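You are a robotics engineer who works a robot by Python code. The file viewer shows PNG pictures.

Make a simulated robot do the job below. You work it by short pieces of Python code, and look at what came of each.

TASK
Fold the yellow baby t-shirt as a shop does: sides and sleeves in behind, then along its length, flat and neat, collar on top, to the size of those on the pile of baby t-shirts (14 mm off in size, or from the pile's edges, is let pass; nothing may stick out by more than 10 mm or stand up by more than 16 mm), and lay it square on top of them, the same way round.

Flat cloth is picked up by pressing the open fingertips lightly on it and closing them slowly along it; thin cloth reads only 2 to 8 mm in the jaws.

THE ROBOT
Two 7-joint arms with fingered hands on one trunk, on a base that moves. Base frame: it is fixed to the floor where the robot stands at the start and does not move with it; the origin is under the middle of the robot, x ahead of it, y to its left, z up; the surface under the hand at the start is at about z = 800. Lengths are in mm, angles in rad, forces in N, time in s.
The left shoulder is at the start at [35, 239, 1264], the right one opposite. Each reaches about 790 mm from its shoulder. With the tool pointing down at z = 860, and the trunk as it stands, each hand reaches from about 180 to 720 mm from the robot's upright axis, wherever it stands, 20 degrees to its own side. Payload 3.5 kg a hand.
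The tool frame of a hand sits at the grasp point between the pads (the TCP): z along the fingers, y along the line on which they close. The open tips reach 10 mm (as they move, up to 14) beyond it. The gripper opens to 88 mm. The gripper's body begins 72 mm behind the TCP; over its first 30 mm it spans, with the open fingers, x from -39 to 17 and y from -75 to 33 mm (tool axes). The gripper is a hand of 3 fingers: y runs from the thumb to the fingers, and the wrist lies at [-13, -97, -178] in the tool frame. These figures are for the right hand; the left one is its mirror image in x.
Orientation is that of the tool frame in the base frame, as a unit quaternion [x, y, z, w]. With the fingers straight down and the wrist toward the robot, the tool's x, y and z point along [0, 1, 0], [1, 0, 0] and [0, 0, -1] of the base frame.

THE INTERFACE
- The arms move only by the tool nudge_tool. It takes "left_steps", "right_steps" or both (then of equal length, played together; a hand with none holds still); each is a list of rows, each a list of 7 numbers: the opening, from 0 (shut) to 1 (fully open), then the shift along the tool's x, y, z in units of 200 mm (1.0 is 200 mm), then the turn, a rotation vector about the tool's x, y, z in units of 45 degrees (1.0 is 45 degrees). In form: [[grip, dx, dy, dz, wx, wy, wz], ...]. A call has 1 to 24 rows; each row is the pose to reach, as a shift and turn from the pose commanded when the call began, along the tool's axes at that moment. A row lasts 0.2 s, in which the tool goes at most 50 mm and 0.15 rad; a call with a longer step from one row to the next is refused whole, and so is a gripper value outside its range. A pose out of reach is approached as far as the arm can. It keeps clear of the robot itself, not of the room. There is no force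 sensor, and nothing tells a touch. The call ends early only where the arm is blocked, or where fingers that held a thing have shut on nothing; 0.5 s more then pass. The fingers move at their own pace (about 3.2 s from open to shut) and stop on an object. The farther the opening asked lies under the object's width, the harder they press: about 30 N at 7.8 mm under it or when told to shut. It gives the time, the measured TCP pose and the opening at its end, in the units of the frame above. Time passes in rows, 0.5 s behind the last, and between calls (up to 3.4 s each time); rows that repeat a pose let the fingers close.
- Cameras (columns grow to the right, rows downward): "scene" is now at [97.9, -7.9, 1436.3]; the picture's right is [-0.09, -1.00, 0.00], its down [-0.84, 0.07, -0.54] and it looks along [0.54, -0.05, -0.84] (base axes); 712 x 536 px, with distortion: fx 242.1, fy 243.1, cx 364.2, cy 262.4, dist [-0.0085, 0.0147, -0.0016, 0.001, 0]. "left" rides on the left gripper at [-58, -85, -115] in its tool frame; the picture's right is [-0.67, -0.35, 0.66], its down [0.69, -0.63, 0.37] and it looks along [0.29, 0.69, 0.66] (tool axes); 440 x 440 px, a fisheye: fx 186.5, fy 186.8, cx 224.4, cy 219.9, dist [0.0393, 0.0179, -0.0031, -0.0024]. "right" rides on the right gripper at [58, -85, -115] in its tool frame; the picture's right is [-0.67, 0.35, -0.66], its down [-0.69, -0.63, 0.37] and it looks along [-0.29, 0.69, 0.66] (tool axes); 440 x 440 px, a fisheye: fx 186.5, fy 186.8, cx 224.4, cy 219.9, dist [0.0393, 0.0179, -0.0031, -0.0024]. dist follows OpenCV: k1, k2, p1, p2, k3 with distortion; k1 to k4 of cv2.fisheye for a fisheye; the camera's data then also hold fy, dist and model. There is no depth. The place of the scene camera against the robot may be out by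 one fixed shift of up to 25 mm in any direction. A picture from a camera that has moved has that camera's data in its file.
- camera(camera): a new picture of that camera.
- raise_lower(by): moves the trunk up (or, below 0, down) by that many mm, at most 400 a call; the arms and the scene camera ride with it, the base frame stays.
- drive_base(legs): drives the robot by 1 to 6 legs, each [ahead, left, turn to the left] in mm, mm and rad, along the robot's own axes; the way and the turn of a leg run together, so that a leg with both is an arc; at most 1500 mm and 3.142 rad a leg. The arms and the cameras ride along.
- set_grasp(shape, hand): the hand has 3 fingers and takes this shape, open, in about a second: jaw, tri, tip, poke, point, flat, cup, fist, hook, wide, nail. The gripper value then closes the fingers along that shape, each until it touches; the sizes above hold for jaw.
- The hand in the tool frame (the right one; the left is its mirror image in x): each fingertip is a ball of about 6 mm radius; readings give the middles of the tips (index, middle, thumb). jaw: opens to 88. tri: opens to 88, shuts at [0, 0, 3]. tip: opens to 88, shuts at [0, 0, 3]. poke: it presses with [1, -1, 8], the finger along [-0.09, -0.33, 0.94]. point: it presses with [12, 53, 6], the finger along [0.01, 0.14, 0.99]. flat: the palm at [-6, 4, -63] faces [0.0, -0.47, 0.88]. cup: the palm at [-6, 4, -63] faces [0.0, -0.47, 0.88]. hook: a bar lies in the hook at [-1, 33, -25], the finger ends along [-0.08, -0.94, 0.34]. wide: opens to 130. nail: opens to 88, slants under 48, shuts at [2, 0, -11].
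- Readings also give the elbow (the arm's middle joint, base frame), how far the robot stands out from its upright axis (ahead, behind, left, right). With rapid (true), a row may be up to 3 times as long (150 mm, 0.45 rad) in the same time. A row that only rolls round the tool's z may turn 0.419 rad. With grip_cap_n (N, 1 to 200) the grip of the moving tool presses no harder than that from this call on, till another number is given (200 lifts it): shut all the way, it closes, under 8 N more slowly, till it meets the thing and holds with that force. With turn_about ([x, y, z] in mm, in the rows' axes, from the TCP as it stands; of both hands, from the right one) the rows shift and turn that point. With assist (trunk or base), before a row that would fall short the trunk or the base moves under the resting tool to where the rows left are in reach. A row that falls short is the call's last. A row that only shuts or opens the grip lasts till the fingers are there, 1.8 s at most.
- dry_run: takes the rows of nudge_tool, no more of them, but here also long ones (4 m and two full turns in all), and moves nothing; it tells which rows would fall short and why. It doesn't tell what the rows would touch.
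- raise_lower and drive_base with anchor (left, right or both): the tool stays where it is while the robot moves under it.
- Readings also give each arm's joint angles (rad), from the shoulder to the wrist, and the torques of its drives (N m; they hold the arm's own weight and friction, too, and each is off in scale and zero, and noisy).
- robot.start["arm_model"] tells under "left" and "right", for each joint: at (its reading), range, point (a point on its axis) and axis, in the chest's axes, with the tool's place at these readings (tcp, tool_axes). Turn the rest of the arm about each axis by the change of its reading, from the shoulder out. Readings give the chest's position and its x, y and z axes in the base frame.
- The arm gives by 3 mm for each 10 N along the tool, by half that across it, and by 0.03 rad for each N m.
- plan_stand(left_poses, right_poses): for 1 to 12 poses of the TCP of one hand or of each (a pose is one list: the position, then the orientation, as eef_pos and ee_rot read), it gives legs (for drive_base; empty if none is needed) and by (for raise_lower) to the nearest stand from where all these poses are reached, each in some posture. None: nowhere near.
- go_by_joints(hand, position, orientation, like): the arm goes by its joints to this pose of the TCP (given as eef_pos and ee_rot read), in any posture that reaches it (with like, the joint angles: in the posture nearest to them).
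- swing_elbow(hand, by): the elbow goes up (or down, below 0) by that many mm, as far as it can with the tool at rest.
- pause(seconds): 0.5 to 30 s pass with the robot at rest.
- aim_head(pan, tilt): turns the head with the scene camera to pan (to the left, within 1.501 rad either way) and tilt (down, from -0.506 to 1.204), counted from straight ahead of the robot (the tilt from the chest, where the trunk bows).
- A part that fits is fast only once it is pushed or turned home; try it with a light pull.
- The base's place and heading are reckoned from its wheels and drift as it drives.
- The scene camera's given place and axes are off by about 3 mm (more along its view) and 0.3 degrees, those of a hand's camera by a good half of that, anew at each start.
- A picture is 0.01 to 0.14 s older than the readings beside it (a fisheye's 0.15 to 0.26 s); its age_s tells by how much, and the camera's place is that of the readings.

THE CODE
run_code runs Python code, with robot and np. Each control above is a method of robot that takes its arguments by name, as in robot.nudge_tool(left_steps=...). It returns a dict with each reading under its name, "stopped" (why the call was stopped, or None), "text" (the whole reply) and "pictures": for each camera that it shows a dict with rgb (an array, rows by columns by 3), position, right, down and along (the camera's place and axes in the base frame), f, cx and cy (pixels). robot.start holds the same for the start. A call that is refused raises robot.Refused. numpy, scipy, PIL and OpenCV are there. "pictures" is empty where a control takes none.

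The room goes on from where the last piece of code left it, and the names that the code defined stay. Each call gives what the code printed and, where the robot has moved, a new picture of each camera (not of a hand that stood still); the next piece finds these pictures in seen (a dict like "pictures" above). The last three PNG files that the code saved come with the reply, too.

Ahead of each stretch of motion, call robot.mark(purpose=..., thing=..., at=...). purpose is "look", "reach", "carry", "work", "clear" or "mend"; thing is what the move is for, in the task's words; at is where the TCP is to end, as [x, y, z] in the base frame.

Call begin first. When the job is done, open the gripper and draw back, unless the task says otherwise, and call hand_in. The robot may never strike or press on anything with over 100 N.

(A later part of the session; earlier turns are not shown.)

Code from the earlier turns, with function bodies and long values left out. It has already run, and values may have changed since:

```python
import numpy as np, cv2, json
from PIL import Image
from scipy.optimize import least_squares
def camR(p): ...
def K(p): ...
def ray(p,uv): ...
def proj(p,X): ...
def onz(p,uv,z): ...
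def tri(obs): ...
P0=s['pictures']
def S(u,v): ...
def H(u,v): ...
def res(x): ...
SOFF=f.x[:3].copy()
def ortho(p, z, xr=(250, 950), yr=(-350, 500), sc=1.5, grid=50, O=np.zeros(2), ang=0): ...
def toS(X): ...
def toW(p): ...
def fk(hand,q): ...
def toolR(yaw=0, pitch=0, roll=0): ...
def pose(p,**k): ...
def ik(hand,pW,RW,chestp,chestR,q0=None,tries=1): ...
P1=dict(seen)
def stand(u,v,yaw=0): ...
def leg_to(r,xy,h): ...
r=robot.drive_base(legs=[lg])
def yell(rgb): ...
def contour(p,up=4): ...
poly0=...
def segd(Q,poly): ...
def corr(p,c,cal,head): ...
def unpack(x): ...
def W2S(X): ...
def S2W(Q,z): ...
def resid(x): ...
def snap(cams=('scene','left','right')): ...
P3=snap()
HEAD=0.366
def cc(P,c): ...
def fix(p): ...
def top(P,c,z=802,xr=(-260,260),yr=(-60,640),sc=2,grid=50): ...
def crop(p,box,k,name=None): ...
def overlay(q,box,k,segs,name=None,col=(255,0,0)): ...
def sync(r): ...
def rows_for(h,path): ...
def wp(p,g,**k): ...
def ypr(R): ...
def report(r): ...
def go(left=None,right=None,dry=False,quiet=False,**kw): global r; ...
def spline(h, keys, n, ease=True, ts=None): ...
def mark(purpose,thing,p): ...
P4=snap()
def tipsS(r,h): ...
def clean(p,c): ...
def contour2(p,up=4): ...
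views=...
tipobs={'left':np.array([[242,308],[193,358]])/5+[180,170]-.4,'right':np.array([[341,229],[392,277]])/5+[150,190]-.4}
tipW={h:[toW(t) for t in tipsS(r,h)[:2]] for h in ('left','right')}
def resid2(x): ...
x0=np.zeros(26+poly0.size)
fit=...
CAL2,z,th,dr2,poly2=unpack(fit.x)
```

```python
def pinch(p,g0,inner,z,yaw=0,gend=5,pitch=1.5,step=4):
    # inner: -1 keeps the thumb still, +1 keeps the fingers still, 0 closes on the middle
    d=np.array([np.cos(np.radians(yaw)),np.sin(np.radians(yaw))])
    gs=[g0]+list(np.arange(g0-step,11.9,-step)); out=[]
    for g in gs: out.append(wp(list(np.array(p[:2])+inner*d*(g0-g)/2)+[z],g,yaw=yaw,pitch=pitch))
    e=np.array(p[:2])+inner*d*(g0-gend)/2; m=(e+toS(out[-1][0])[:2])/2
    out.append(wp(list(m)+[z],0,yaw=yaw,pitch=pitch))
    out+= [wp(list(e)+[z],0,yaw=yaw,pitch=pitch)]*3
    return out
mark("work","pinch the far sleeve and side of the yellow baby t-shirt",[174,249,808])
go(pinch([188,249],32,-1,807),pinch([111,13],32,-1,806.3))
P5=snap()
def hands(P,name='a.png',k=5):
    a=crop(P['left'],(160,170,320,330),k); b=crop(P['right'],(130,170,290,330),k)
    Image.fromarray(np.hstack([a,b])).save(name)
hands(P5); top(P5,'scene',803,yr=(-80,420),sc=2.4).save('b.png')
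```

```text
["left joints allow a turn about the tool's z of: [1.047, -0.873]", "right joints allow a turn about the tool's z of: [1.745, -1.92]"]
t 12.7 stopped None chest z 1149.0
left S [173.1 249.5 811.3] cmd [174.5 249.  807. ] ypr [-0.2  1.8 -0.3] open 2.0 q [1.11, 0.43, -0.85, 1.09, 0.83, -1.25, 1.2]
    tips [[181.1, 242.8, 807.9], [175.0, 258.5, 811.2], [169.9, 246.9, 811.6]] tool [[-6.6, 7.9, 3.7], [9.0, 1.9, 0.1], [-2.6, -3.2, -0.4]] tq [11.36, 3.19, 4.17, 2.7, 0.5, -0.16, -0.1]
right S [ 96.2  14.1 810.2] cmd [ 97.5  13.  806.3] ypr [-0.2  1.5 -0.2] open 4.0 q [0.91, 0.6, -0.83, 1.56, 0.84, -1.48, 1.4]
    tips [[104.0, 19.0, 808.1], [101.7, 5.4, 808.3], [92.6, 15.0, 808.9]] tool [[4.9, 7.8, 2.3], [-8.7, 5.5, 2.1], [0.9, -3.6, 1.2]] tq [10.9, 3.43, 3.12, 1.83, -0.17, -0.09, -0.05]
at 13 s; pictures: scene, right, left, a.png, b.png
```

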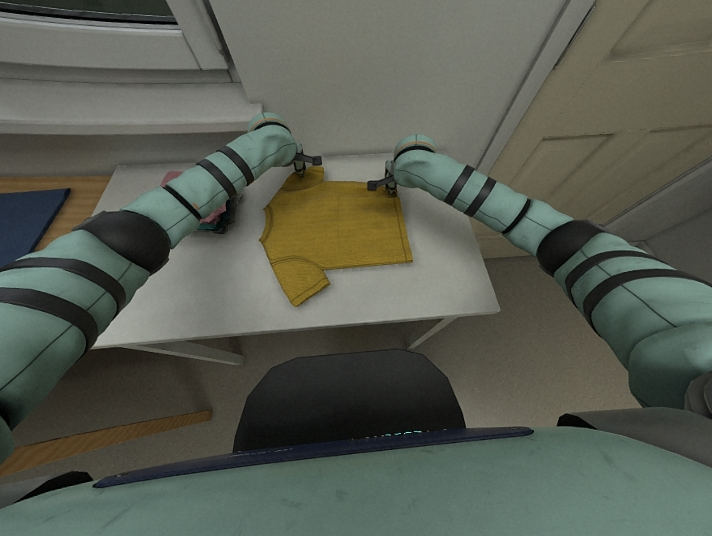

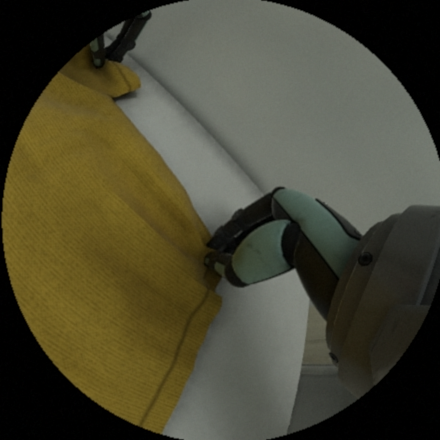

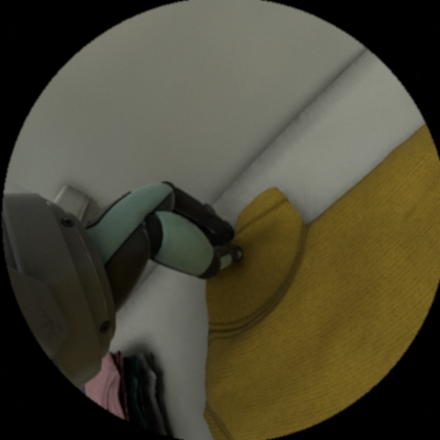

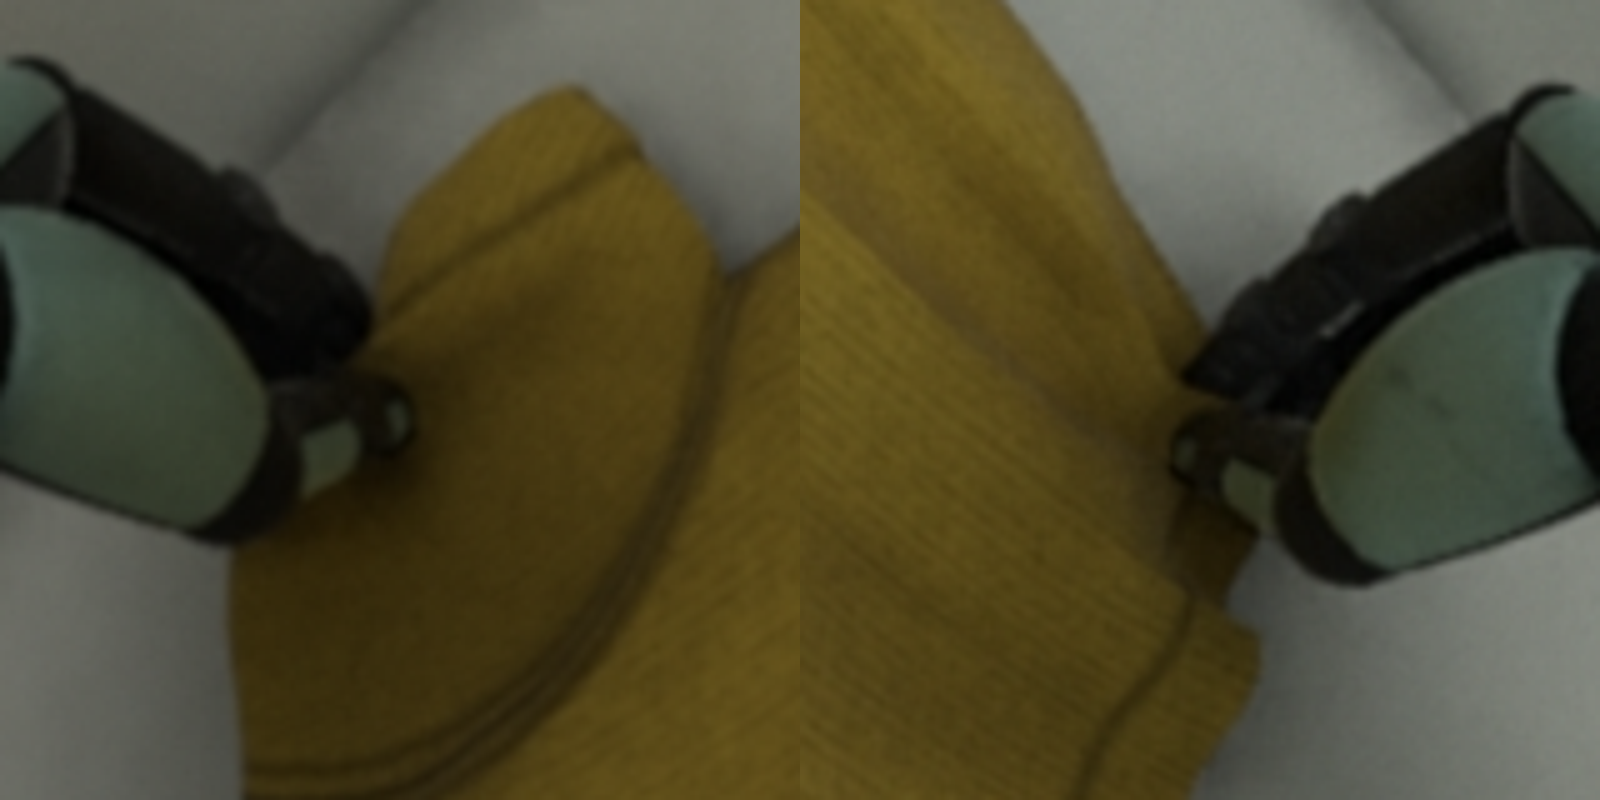

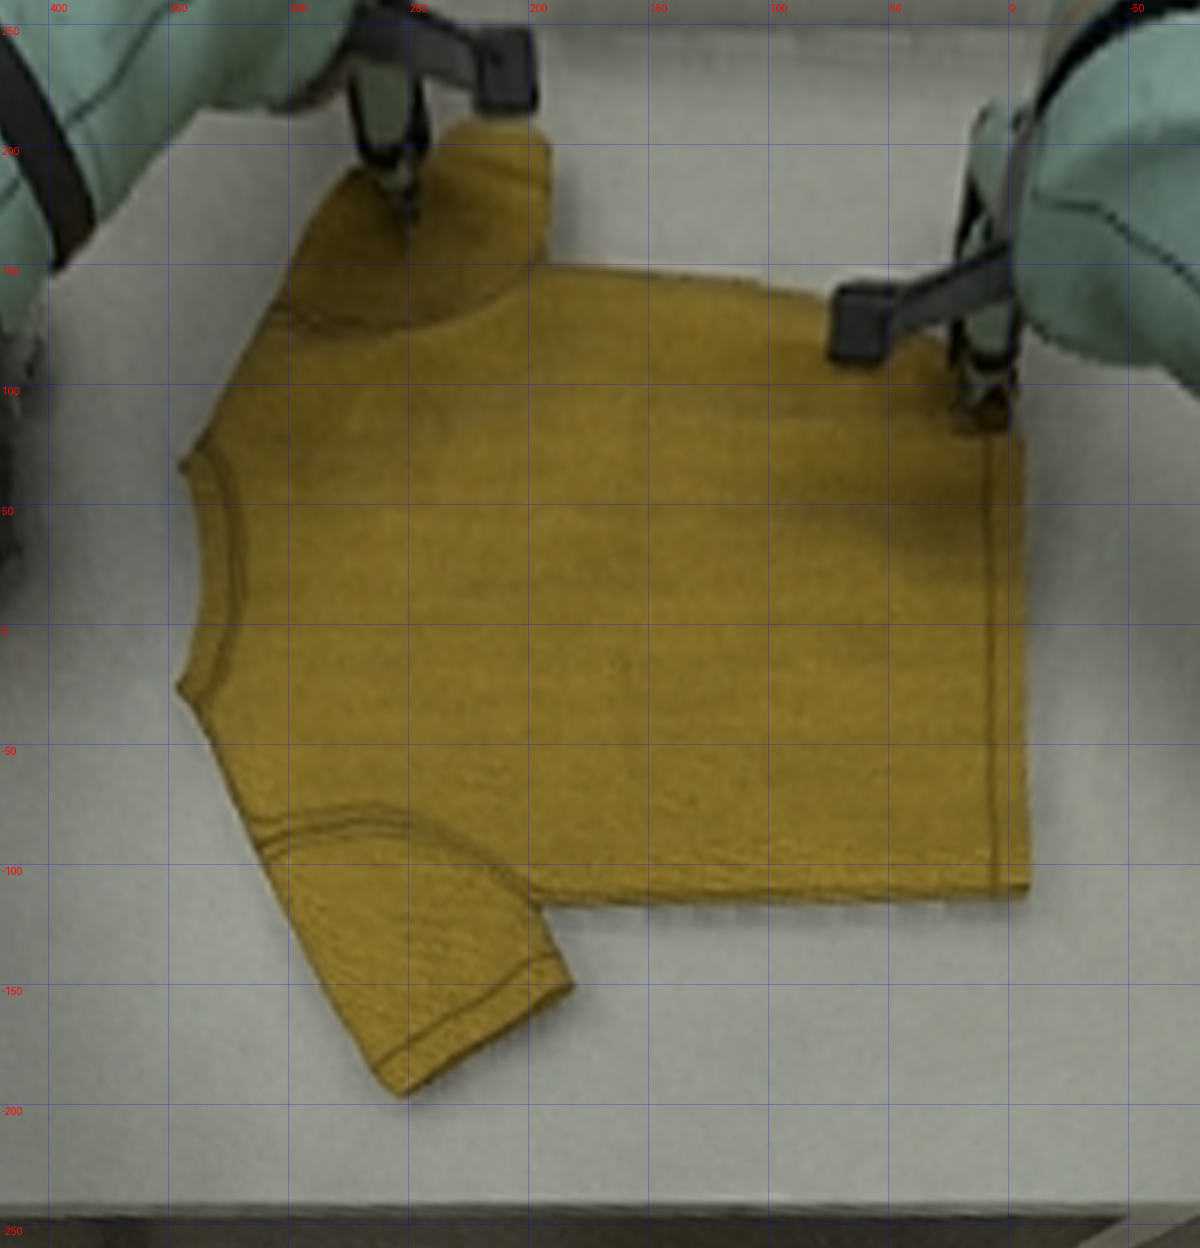

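```python
def bright(I,g=0.6,gain=1.25):
    a=np.array(I).astype(float)/255; return Image.fromarray(np.clip(255*gain*a**g-25,0,255).astype(np.uint8))
def avg(c,n=6):
    ps=[robot.camera(camera=c)['pictures'][c] for _ in range(n)]
    p=dict(ps[0]); p['rgb']=np.mean([q['rgb'] for q in ps],0).round().astype(np.uint8); return p
def snap(cams=('scene','left','right'),n=3): return {c:avg(c,n) for c in cams}
P5=snap()
bright(crop(P5['right'],(40,20,300,400),4),0.75,1.5).save('a.png')
bright(crop(P5['scene'],(240,140,430,320),7),0.8,1.3).save('b.png')
```

```text
at 13 s; pictures: a.png, b.png
```

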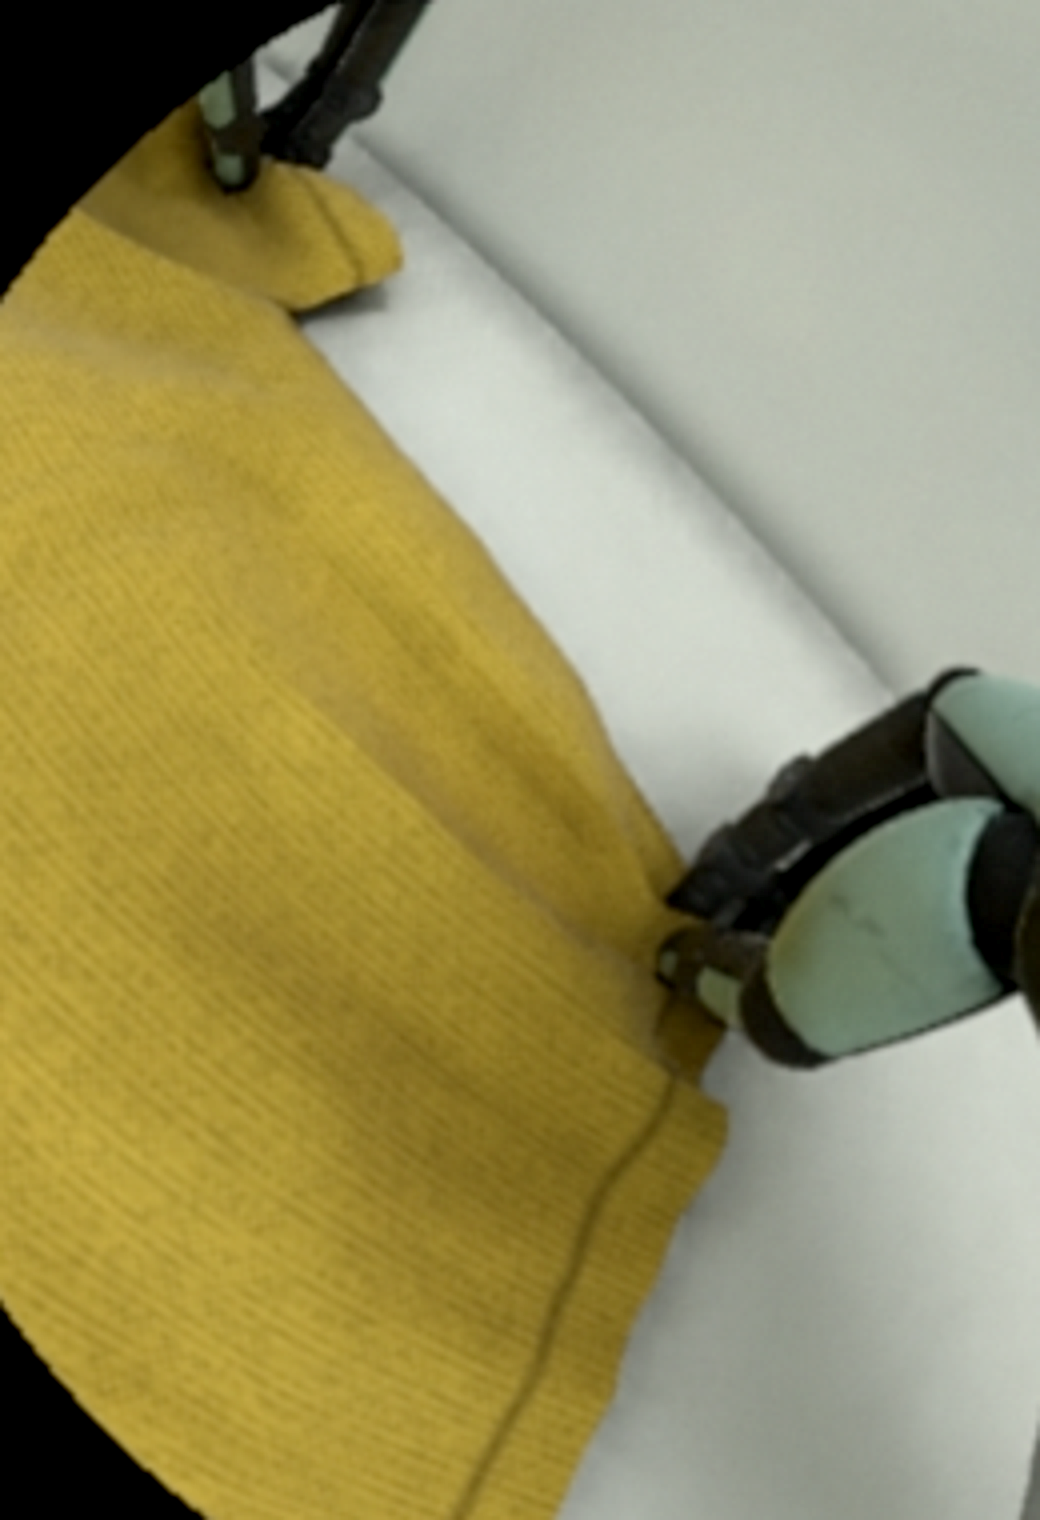

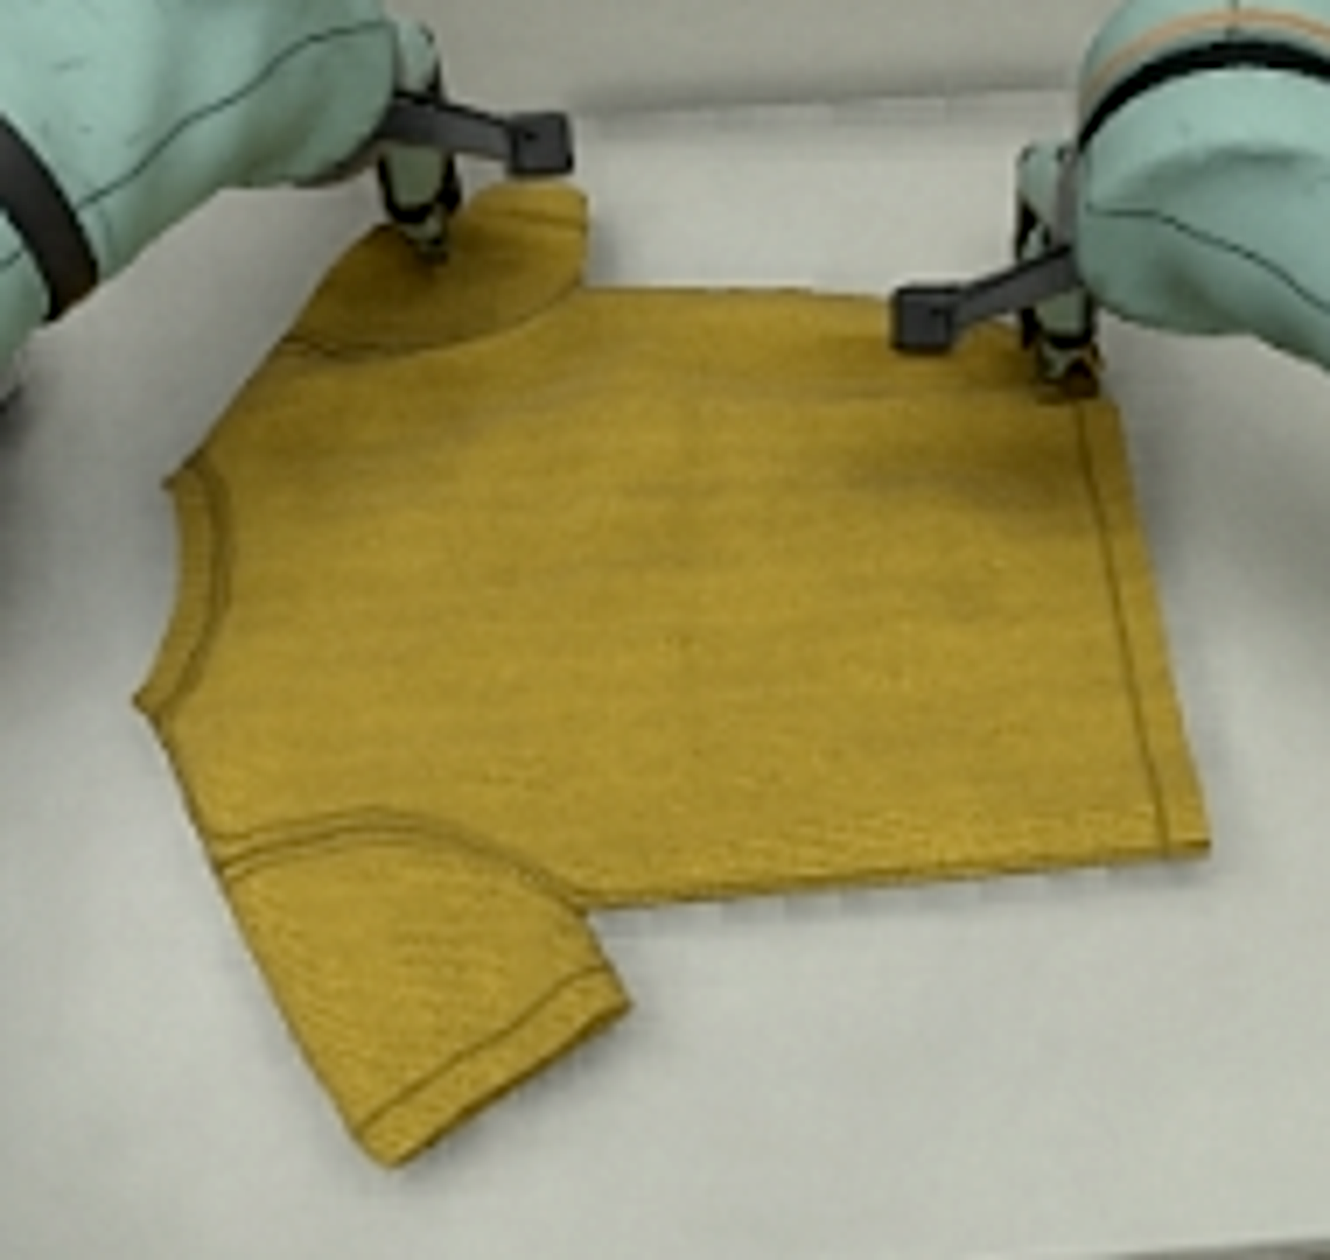

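```python
mark("work","fold the far side and sleeve of the yellow baby t-shirt in",[12,249,820])
L=spline('left',[(173,247,828,0,0,3),(150,245,860,0,0,8),(100,244,882,0,0,16)],9)
Rr=spline('right',[(99,12,818,0,0,3),(98,10,828,0,0,8),(90,9,834,0,0,16)],9,ts=[0,.2,.55,1])
go(L,Rr)
P6=snap()
def big(P):
    a=bright(crop(P['left'],(100,60,440,440),2),.75,1.4); b=bright(crop(P['right'],(0,20,340,400),2),.75,1.4)
    Image.fromarray(np.hstack([a,b])).save('a.png')
big(P6); top(P6,'scene',803,yr=(-80,420),sc=2.4).save('b.png')
```

```text
["left joints allow a turn about the tool's z of: [5.061, -1.571]", "right joints allow a turn about the tool's z of: [1.745, -1.047]"]
t 15.0 stopped None chest z 1148.6
left S [ 97.9 244.9 884.2] cmd [100. 244. 882.] ypr [-0.2 15.8 -0.2] open 0.0 q [0.93, 0.6, -0.82, 1.77, 0.66, -1.6, 1.57]
    tips [[107.2, 238.9, 883.1], [98.9, 250.7, 883.1], [95.7, 242.5, 882.2]] tool [[-6.0, 8.7, 3.6], [5.8, 0.7, 1.3], [-2.4, -2.6, 1.3]] tq [12.13, 3.61, 6.7, 3.66, -0.2, 0.03, -0.05]
right S [ 88.4  10.7 836.9] cmd [ 90.   9. 834.] ypr [-0.1 16.3 -0.1] open 3.0 q [0.8, 0.66, -0.82, 1.77, 0.53, -1.43, 1.52]
    tips [[97.3, 16.8, 835.7], [94.8, 5.8, 836.0], [85.6, 12.8, 834.5]] tool [[6.2, 8.2, 3.6], [-4.8, 5.9, 2.7], [2.1, -3.4, 1.5]] tq [12.42, 3.36, 4.11, 2.45, -0.43, 0.04, -0.01]
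at 15 s; pictures: scene, right, left, a.png, b.png
```

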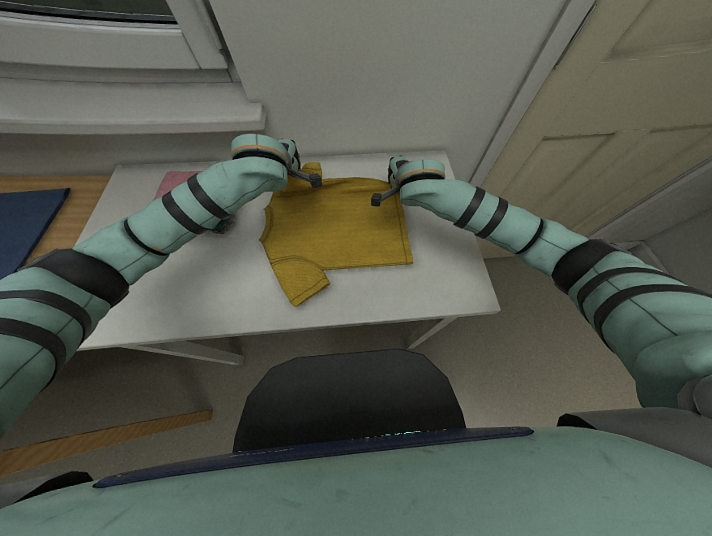

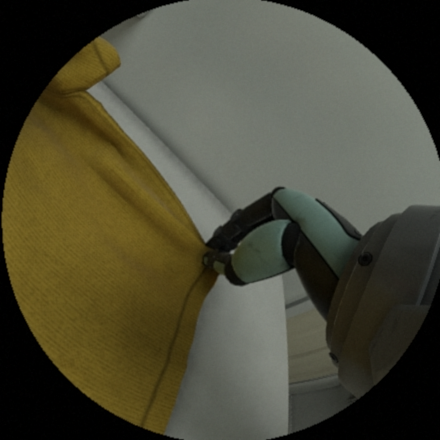

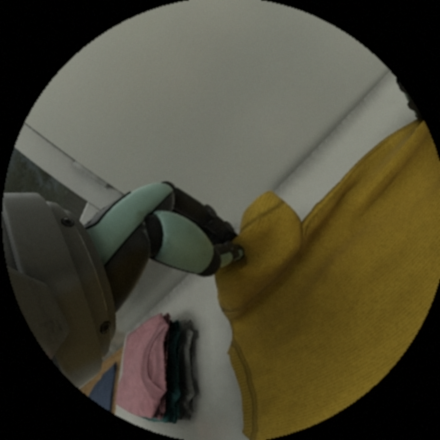

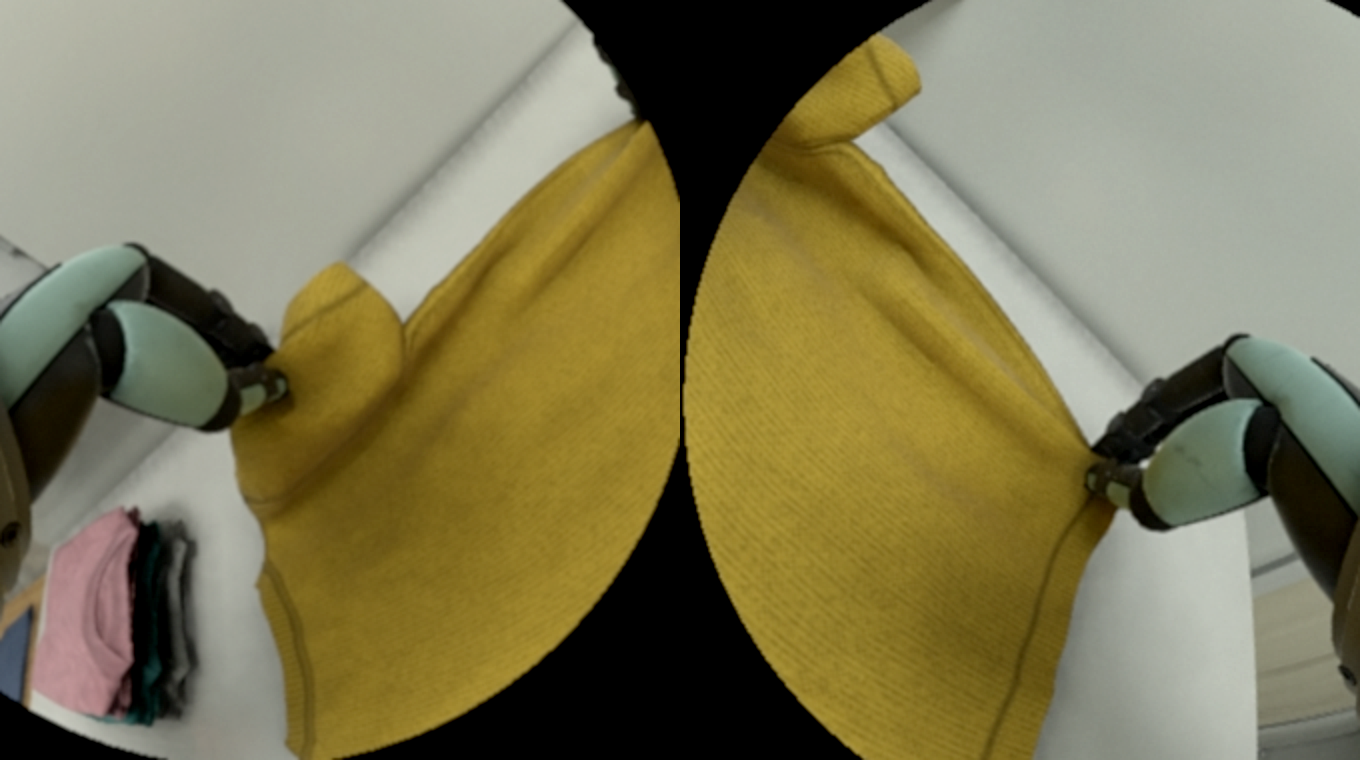

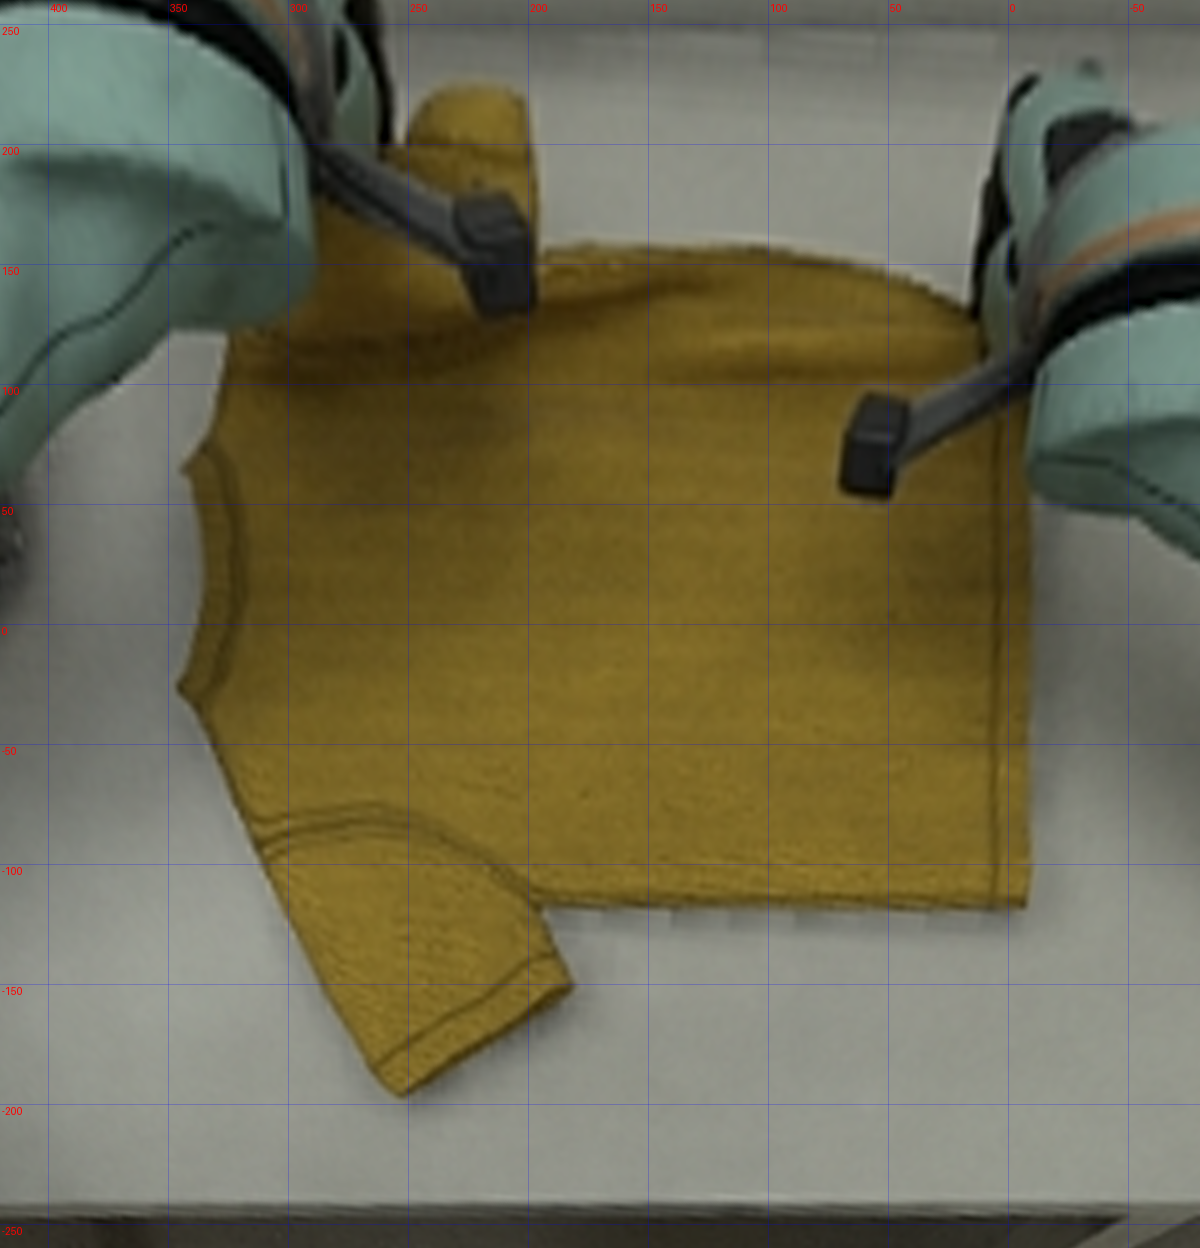

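```python
L=spline('left',[(60,244,872,0,0,24),(25,244,845,0,0,32)],8)
Rr=spline('right',[(78,9,842,0,0,24),(62,9,838,0,0,32)],8)
go(L,Rr)
P7=snap(); big(P7); top(P7,'scene',803,yr=(-80,420),sc=2.4).save('b.png')
```

```text
["left joints allow a turn about the tool's z of: [4.014, -1.222]", "right joints allow a turn about the tool's z of: [1.396, -5.585]"]
t 16.9 stopped None chest z 1148.6
left S [ 23.2 244.9 847.1] cmd [ 25. 244. 845.] ypr [ 0.1 32.  -0.3] open 0.0 q [0.66, 0.63, -0.98, 2.02, 0.09, -1.58, 1.81]
    tips [[32.5, 238.9, 848.7], [24.5, 250.7, 846.3], [22.6, 240.7, 844.9]] tool [[-6.0, 8.7, 3.6], [5.8, 0.7, 1.3], [-4.2, -1.7, 1.6]] tq [8.7, 2.8, 5.88, 4.3, -0.32, 0.0, -0.03]
right S [ 60.3   9.8 840.9] cmd [ 62.   9. 838.] ypr [ 0.1 32.1 -0.2] open 3.0 q [0.65, 0.69, -0.88, 1.92, 0.07, -1.36, 1.69]
    tips [[69.1, 16.0, 842.2], [66.7, 5.0, 841.8], [58.2, 11.9, 837.8]] tool [[6.2, 8.2, 3.6], [-4.8, 5.9, 2.7], [2.1, -3.4, 1.5]] tq [9.41, 3.16, 3.51, 3.03, -0.46, -0.1, 0.04]
at 17 s; pictures: scene, right, left, a.png, b.png
```

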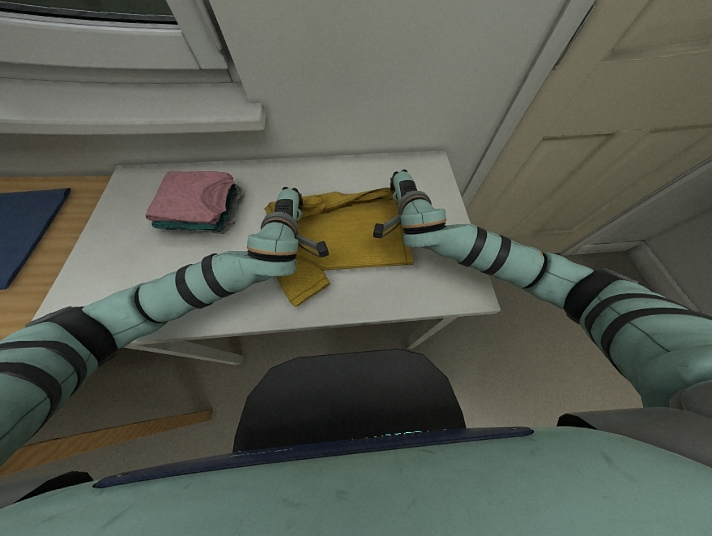

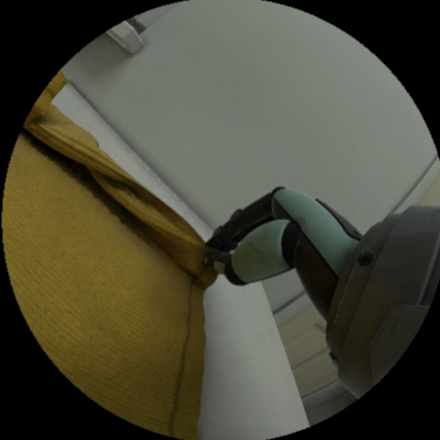

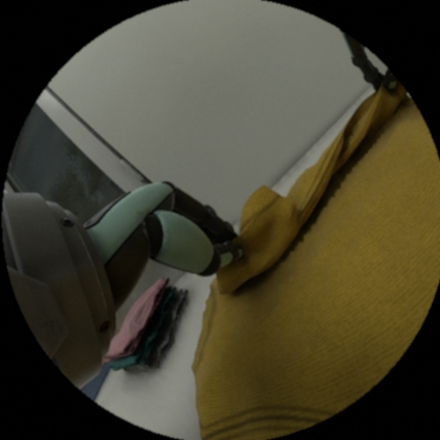

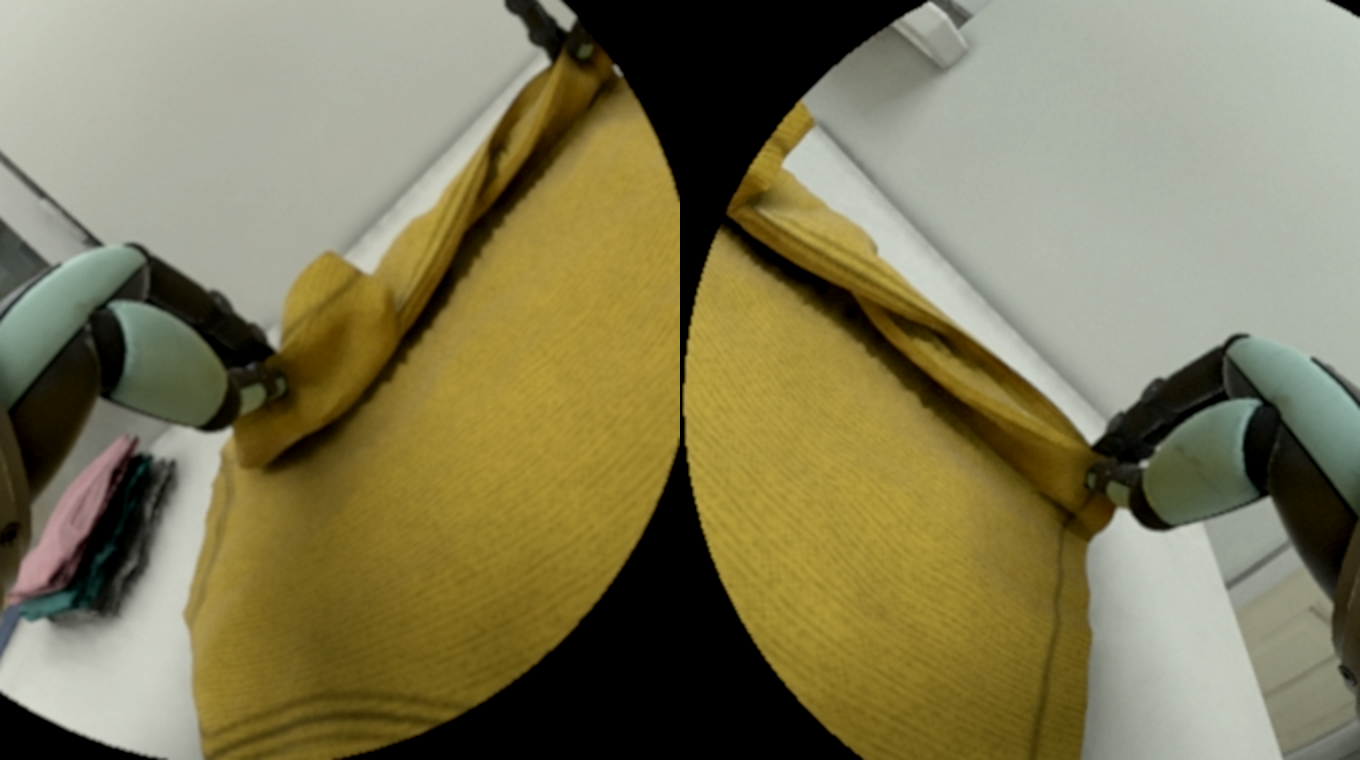

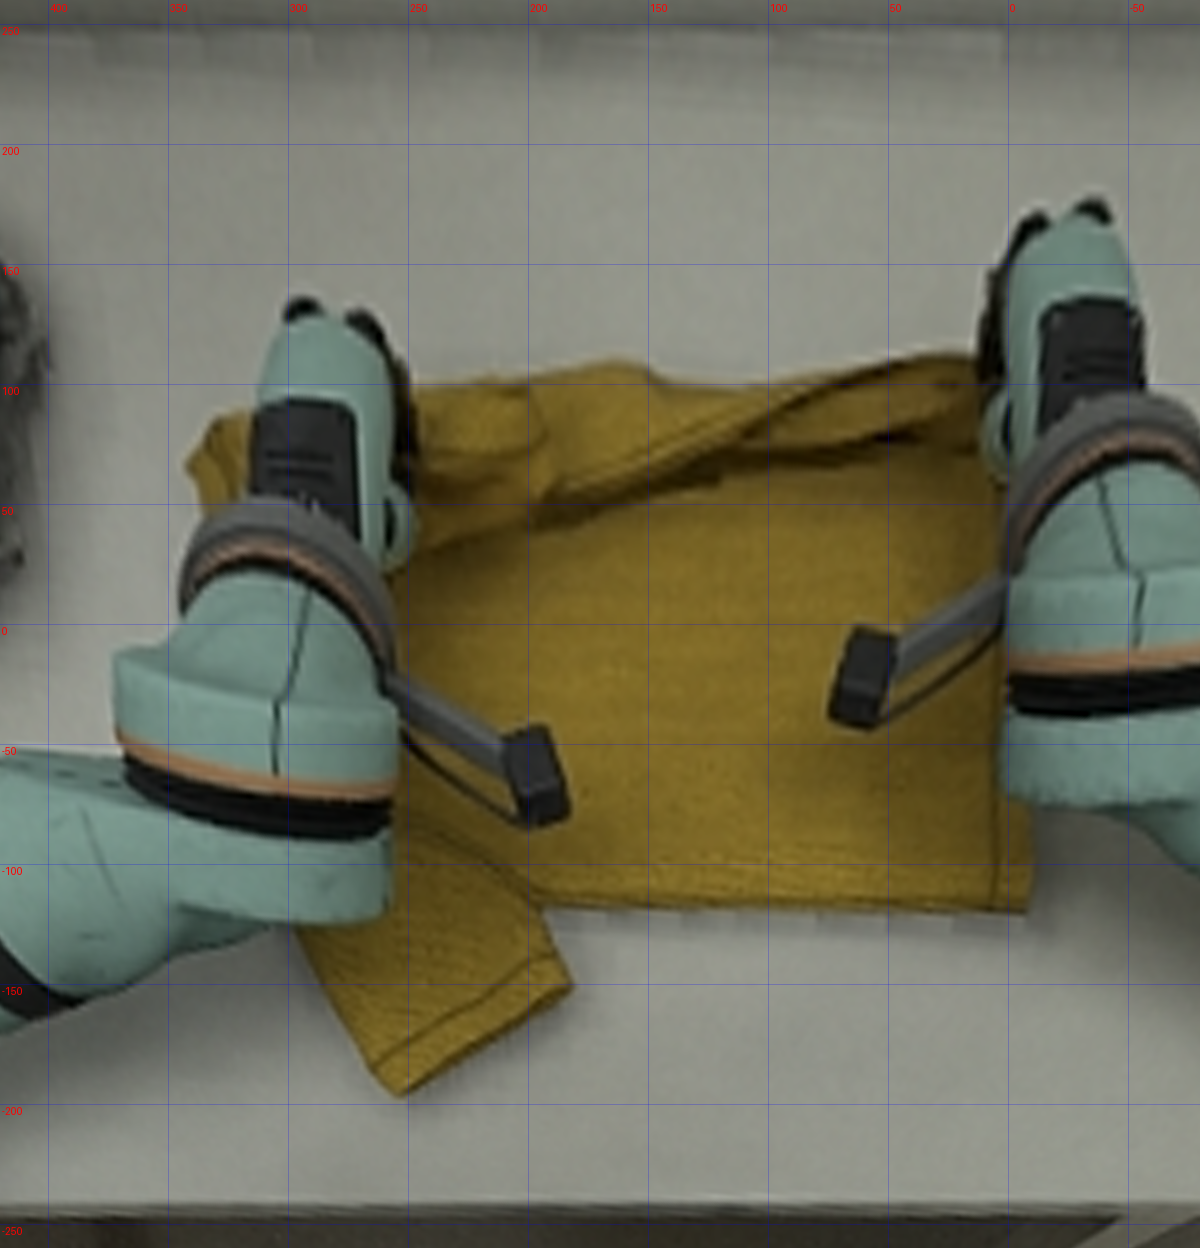

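```python
L=spline('left',[(14,244,835,0,0,50)],6)
Rr=spline('right',[(54,9,831,0,0,50)],6)
d=robot.dry_run(left_steps=rows_for('left',L),right_steps=rows_for('right',Rr)); print(d['text'][:300])
if 'every row is in reach' in d['text']:
    go(L,Rr)
    P8=snap(); big(P8); top(P8,'scene',808,yr=(-80,420),sc=2.4).save('b.png')
```

```text
every row is in reach
left fingertips at the last pose, as now bent (base frame): [[613.0, 27.0, 841.0], [602.0, 36.0, 837.0], [603.0, 26.0, 835.0]]
right fingertips at the last pose, as now bent (base frame): [[729.0, -167.0, 837.0], [731.0, -178.0, 836.0], [721.0, -174.0, 829.0]]
["left joints allow a turn about the tool's z of: [2.618, -1.222]", "right joints allow a turn about the tool's z of: [1.396, -2.443]"]
t 19.0 stopped None chest z 1148.8
left S [ 11.7 244.9 836.9] cmd [ 14. 244. 835.] ypr [ 0.1 49.9 -0.2] open 0.0 q [0.59, 0.62, -1.14, 1.92, -0.44, -1.52, 2.06]
    tips [[20.1, 238.9, 841.2], [13.2, 250.7, 836.6], [11.9, 240.7, 834.6]] tool [[-6.0, 8.7, 3.6], [5.8, 0.7, 1.3], [-4.2, -1.7, 1.6]] tq [7.46, 3.44, 5.19, 5.15, -0.42, -0.17, 0.0]
right S [ 52.2  10.2 833. ] cmd [ 54.   9. 831.] ypr [ 0.4 50.3 -0.3] open 2.6 q [0.53, 0.65, -0.96, 1.83, -0.54, -1.24, 1.97]
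    tips [[60.1, 16.4, 837.0], [59.1, 4.6, 835.9], [50.4, 13.2, 830.1]] tool [[6.2, 8.2, 3.6], [-5.6, 6.6, 3.5], [3.1, -3.4, 0.5]] tq [8.78, 3.79, 3.25, 3.63, -0.42, -0.25, -0.01]
at 19 s; pictures: scene, right, left, a.png, b.png
```

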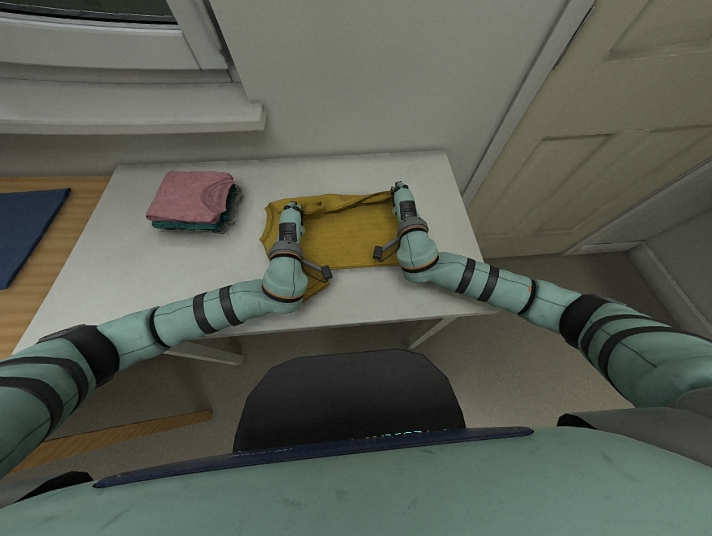

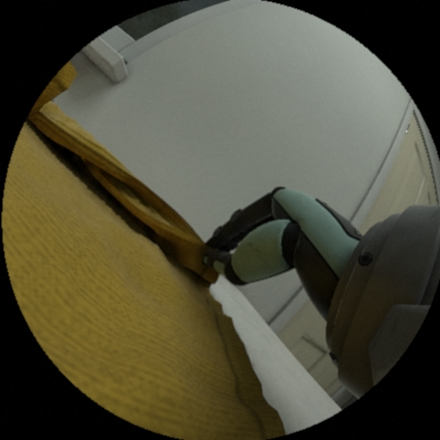

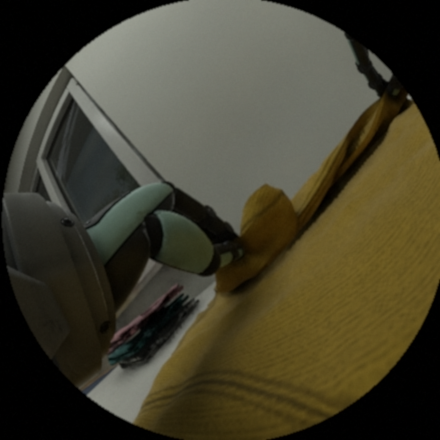

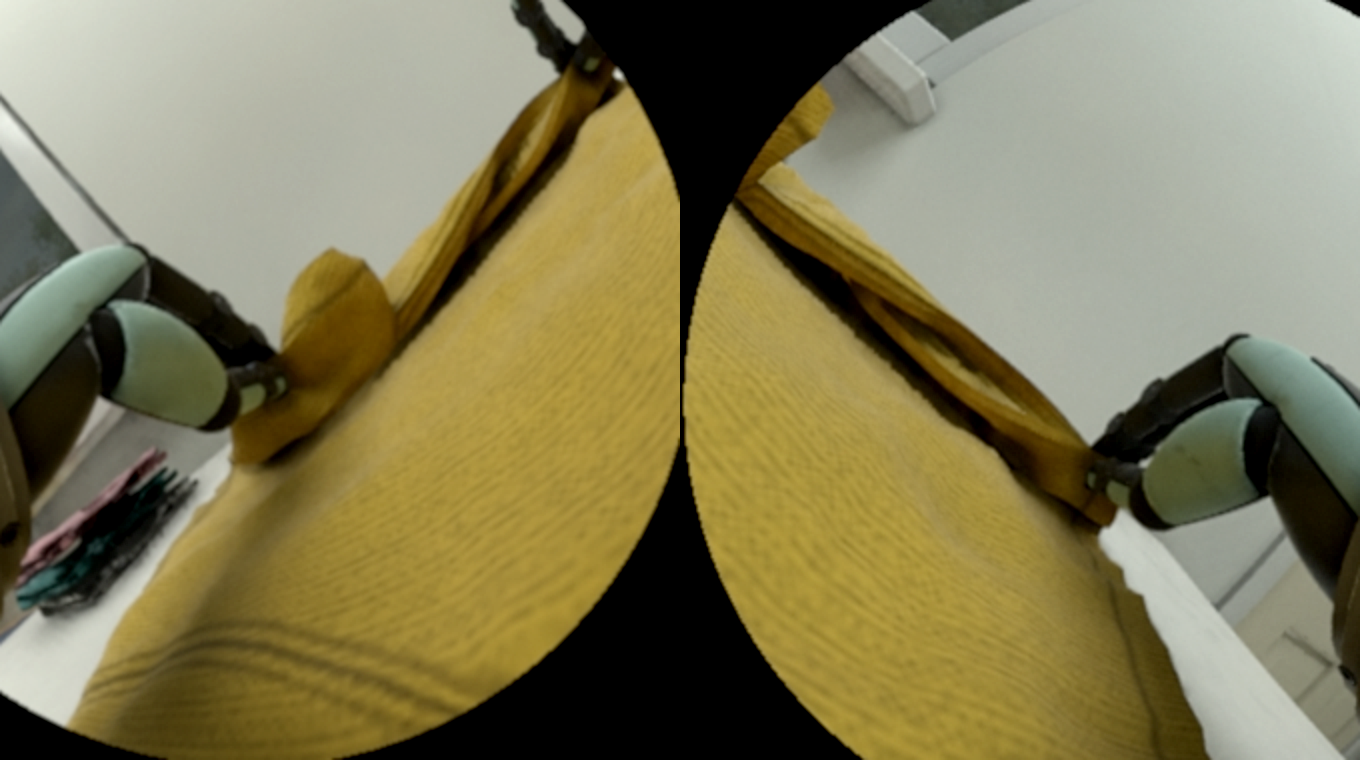

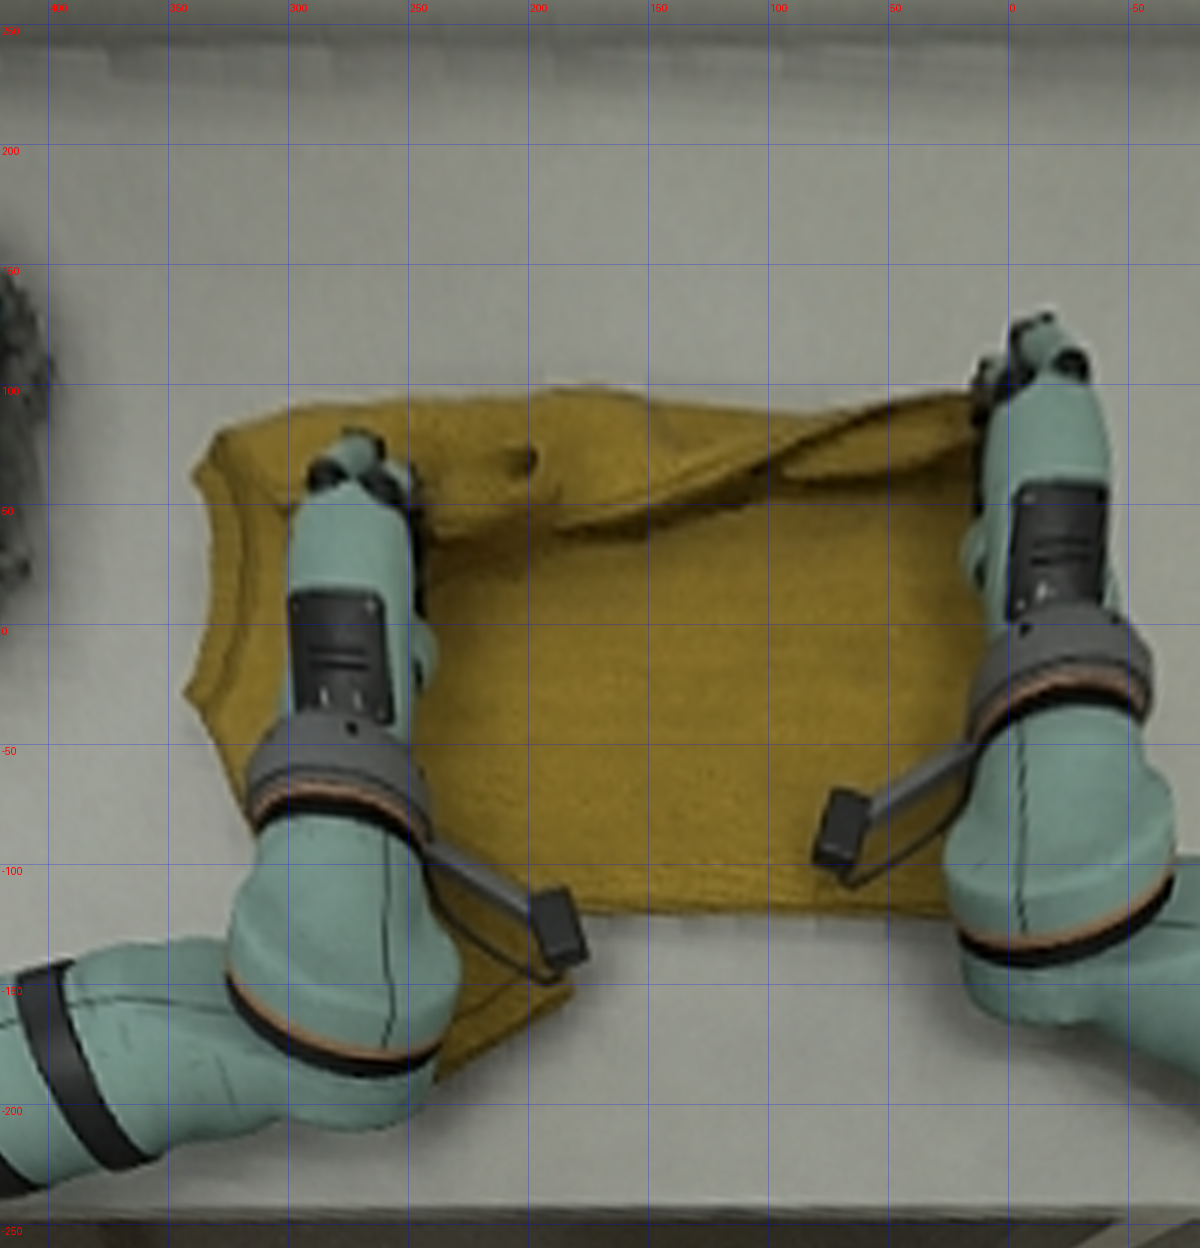

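```python
mark("clear","far side of the yellow baby t-shirt",[-120,246,880])
L=[wp([14,244,836],24,pitch=50)]*4+[wp([6,244,836],26,pitch=49),wp([-8,244,836],26,pitch=47),wp([-25,244,836],26,pitch=44),wp([-45,244,840],26,pitch=39),wp([-68,245,850],26,pitch=32),wp([-90,245,863],26,pitch=24),wp([-108,246,874],26,pitch=16),wp([-120,246,880],26,pitch=10)]
Rr=[wp([54,9,833],24,pitch=50)]*4+[wp([47,9,833],26,pitch=49),wp([35,9,833],26,pitch=47),wp([20,9,833],26,pitch=44),wp([3,9,837],26,pitch=39),wp([-15,9,846],26,pitch=32),wp([-35,9,858],26,pitch=24),wp([-52,9,868],26,pitch=16),wp([-62,9,873],26,pitch=10)]
go(L,Rr)
P9=snap(); big(P9); top(P9,'scene',806,yr=(-80,420),sc=2.4).save('b.png')
```

```text
["left joints allow a turn about the tool's z of: [5.934, -0.698]", "right joints allow a turn about the tool's z of: [0.873, -5.585]"]
t 22.0 stopped None chest z 1149.2
left S [-122.4  247.1  881.4] cmd [-120.  246.  880.] ypr [-0.1  9.9  0. ] open 26.7 q [0.34, 0.34, -0.7, 2.47, 0.61, -2.31, 1.62]
    tips [[-103.7, 242.4, 881.5], [-103.3, 257.1, 881.8], [-141.5, 247.3, 875.6]] tool [[-4.7, 18.4, 3.1], [10.0, 18.9, 2.9], [0.1, -19.8, 2.4]] tq [5.5, 0.39, 3.03, 4.6, -0.24, 0.07, 0.04]
right S [-63.8  10.1 875.5] cmd [-62.   9. 873.] ypr [-0.  10.2  0. ] open 25.4 q [0.46, 0.55, -0.6, 2.34, 0.72, -2.06, 1.58]
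    tips [[-44.1, 14.9, 875.0], [-43.7, 0.8, 875.1], [-82.9, 10.0, 870.4]] tool [[4.8, 19.3, 4.0], [-9.3, 19.7, 3.9], [-0.1, -19.7, 1.7]] tq [7.73, 2.02, 2.11, 3.0, -0.43, -0.02, 0.03]
at 22 s; pictures: scene, right, left, a.png, b.png
```

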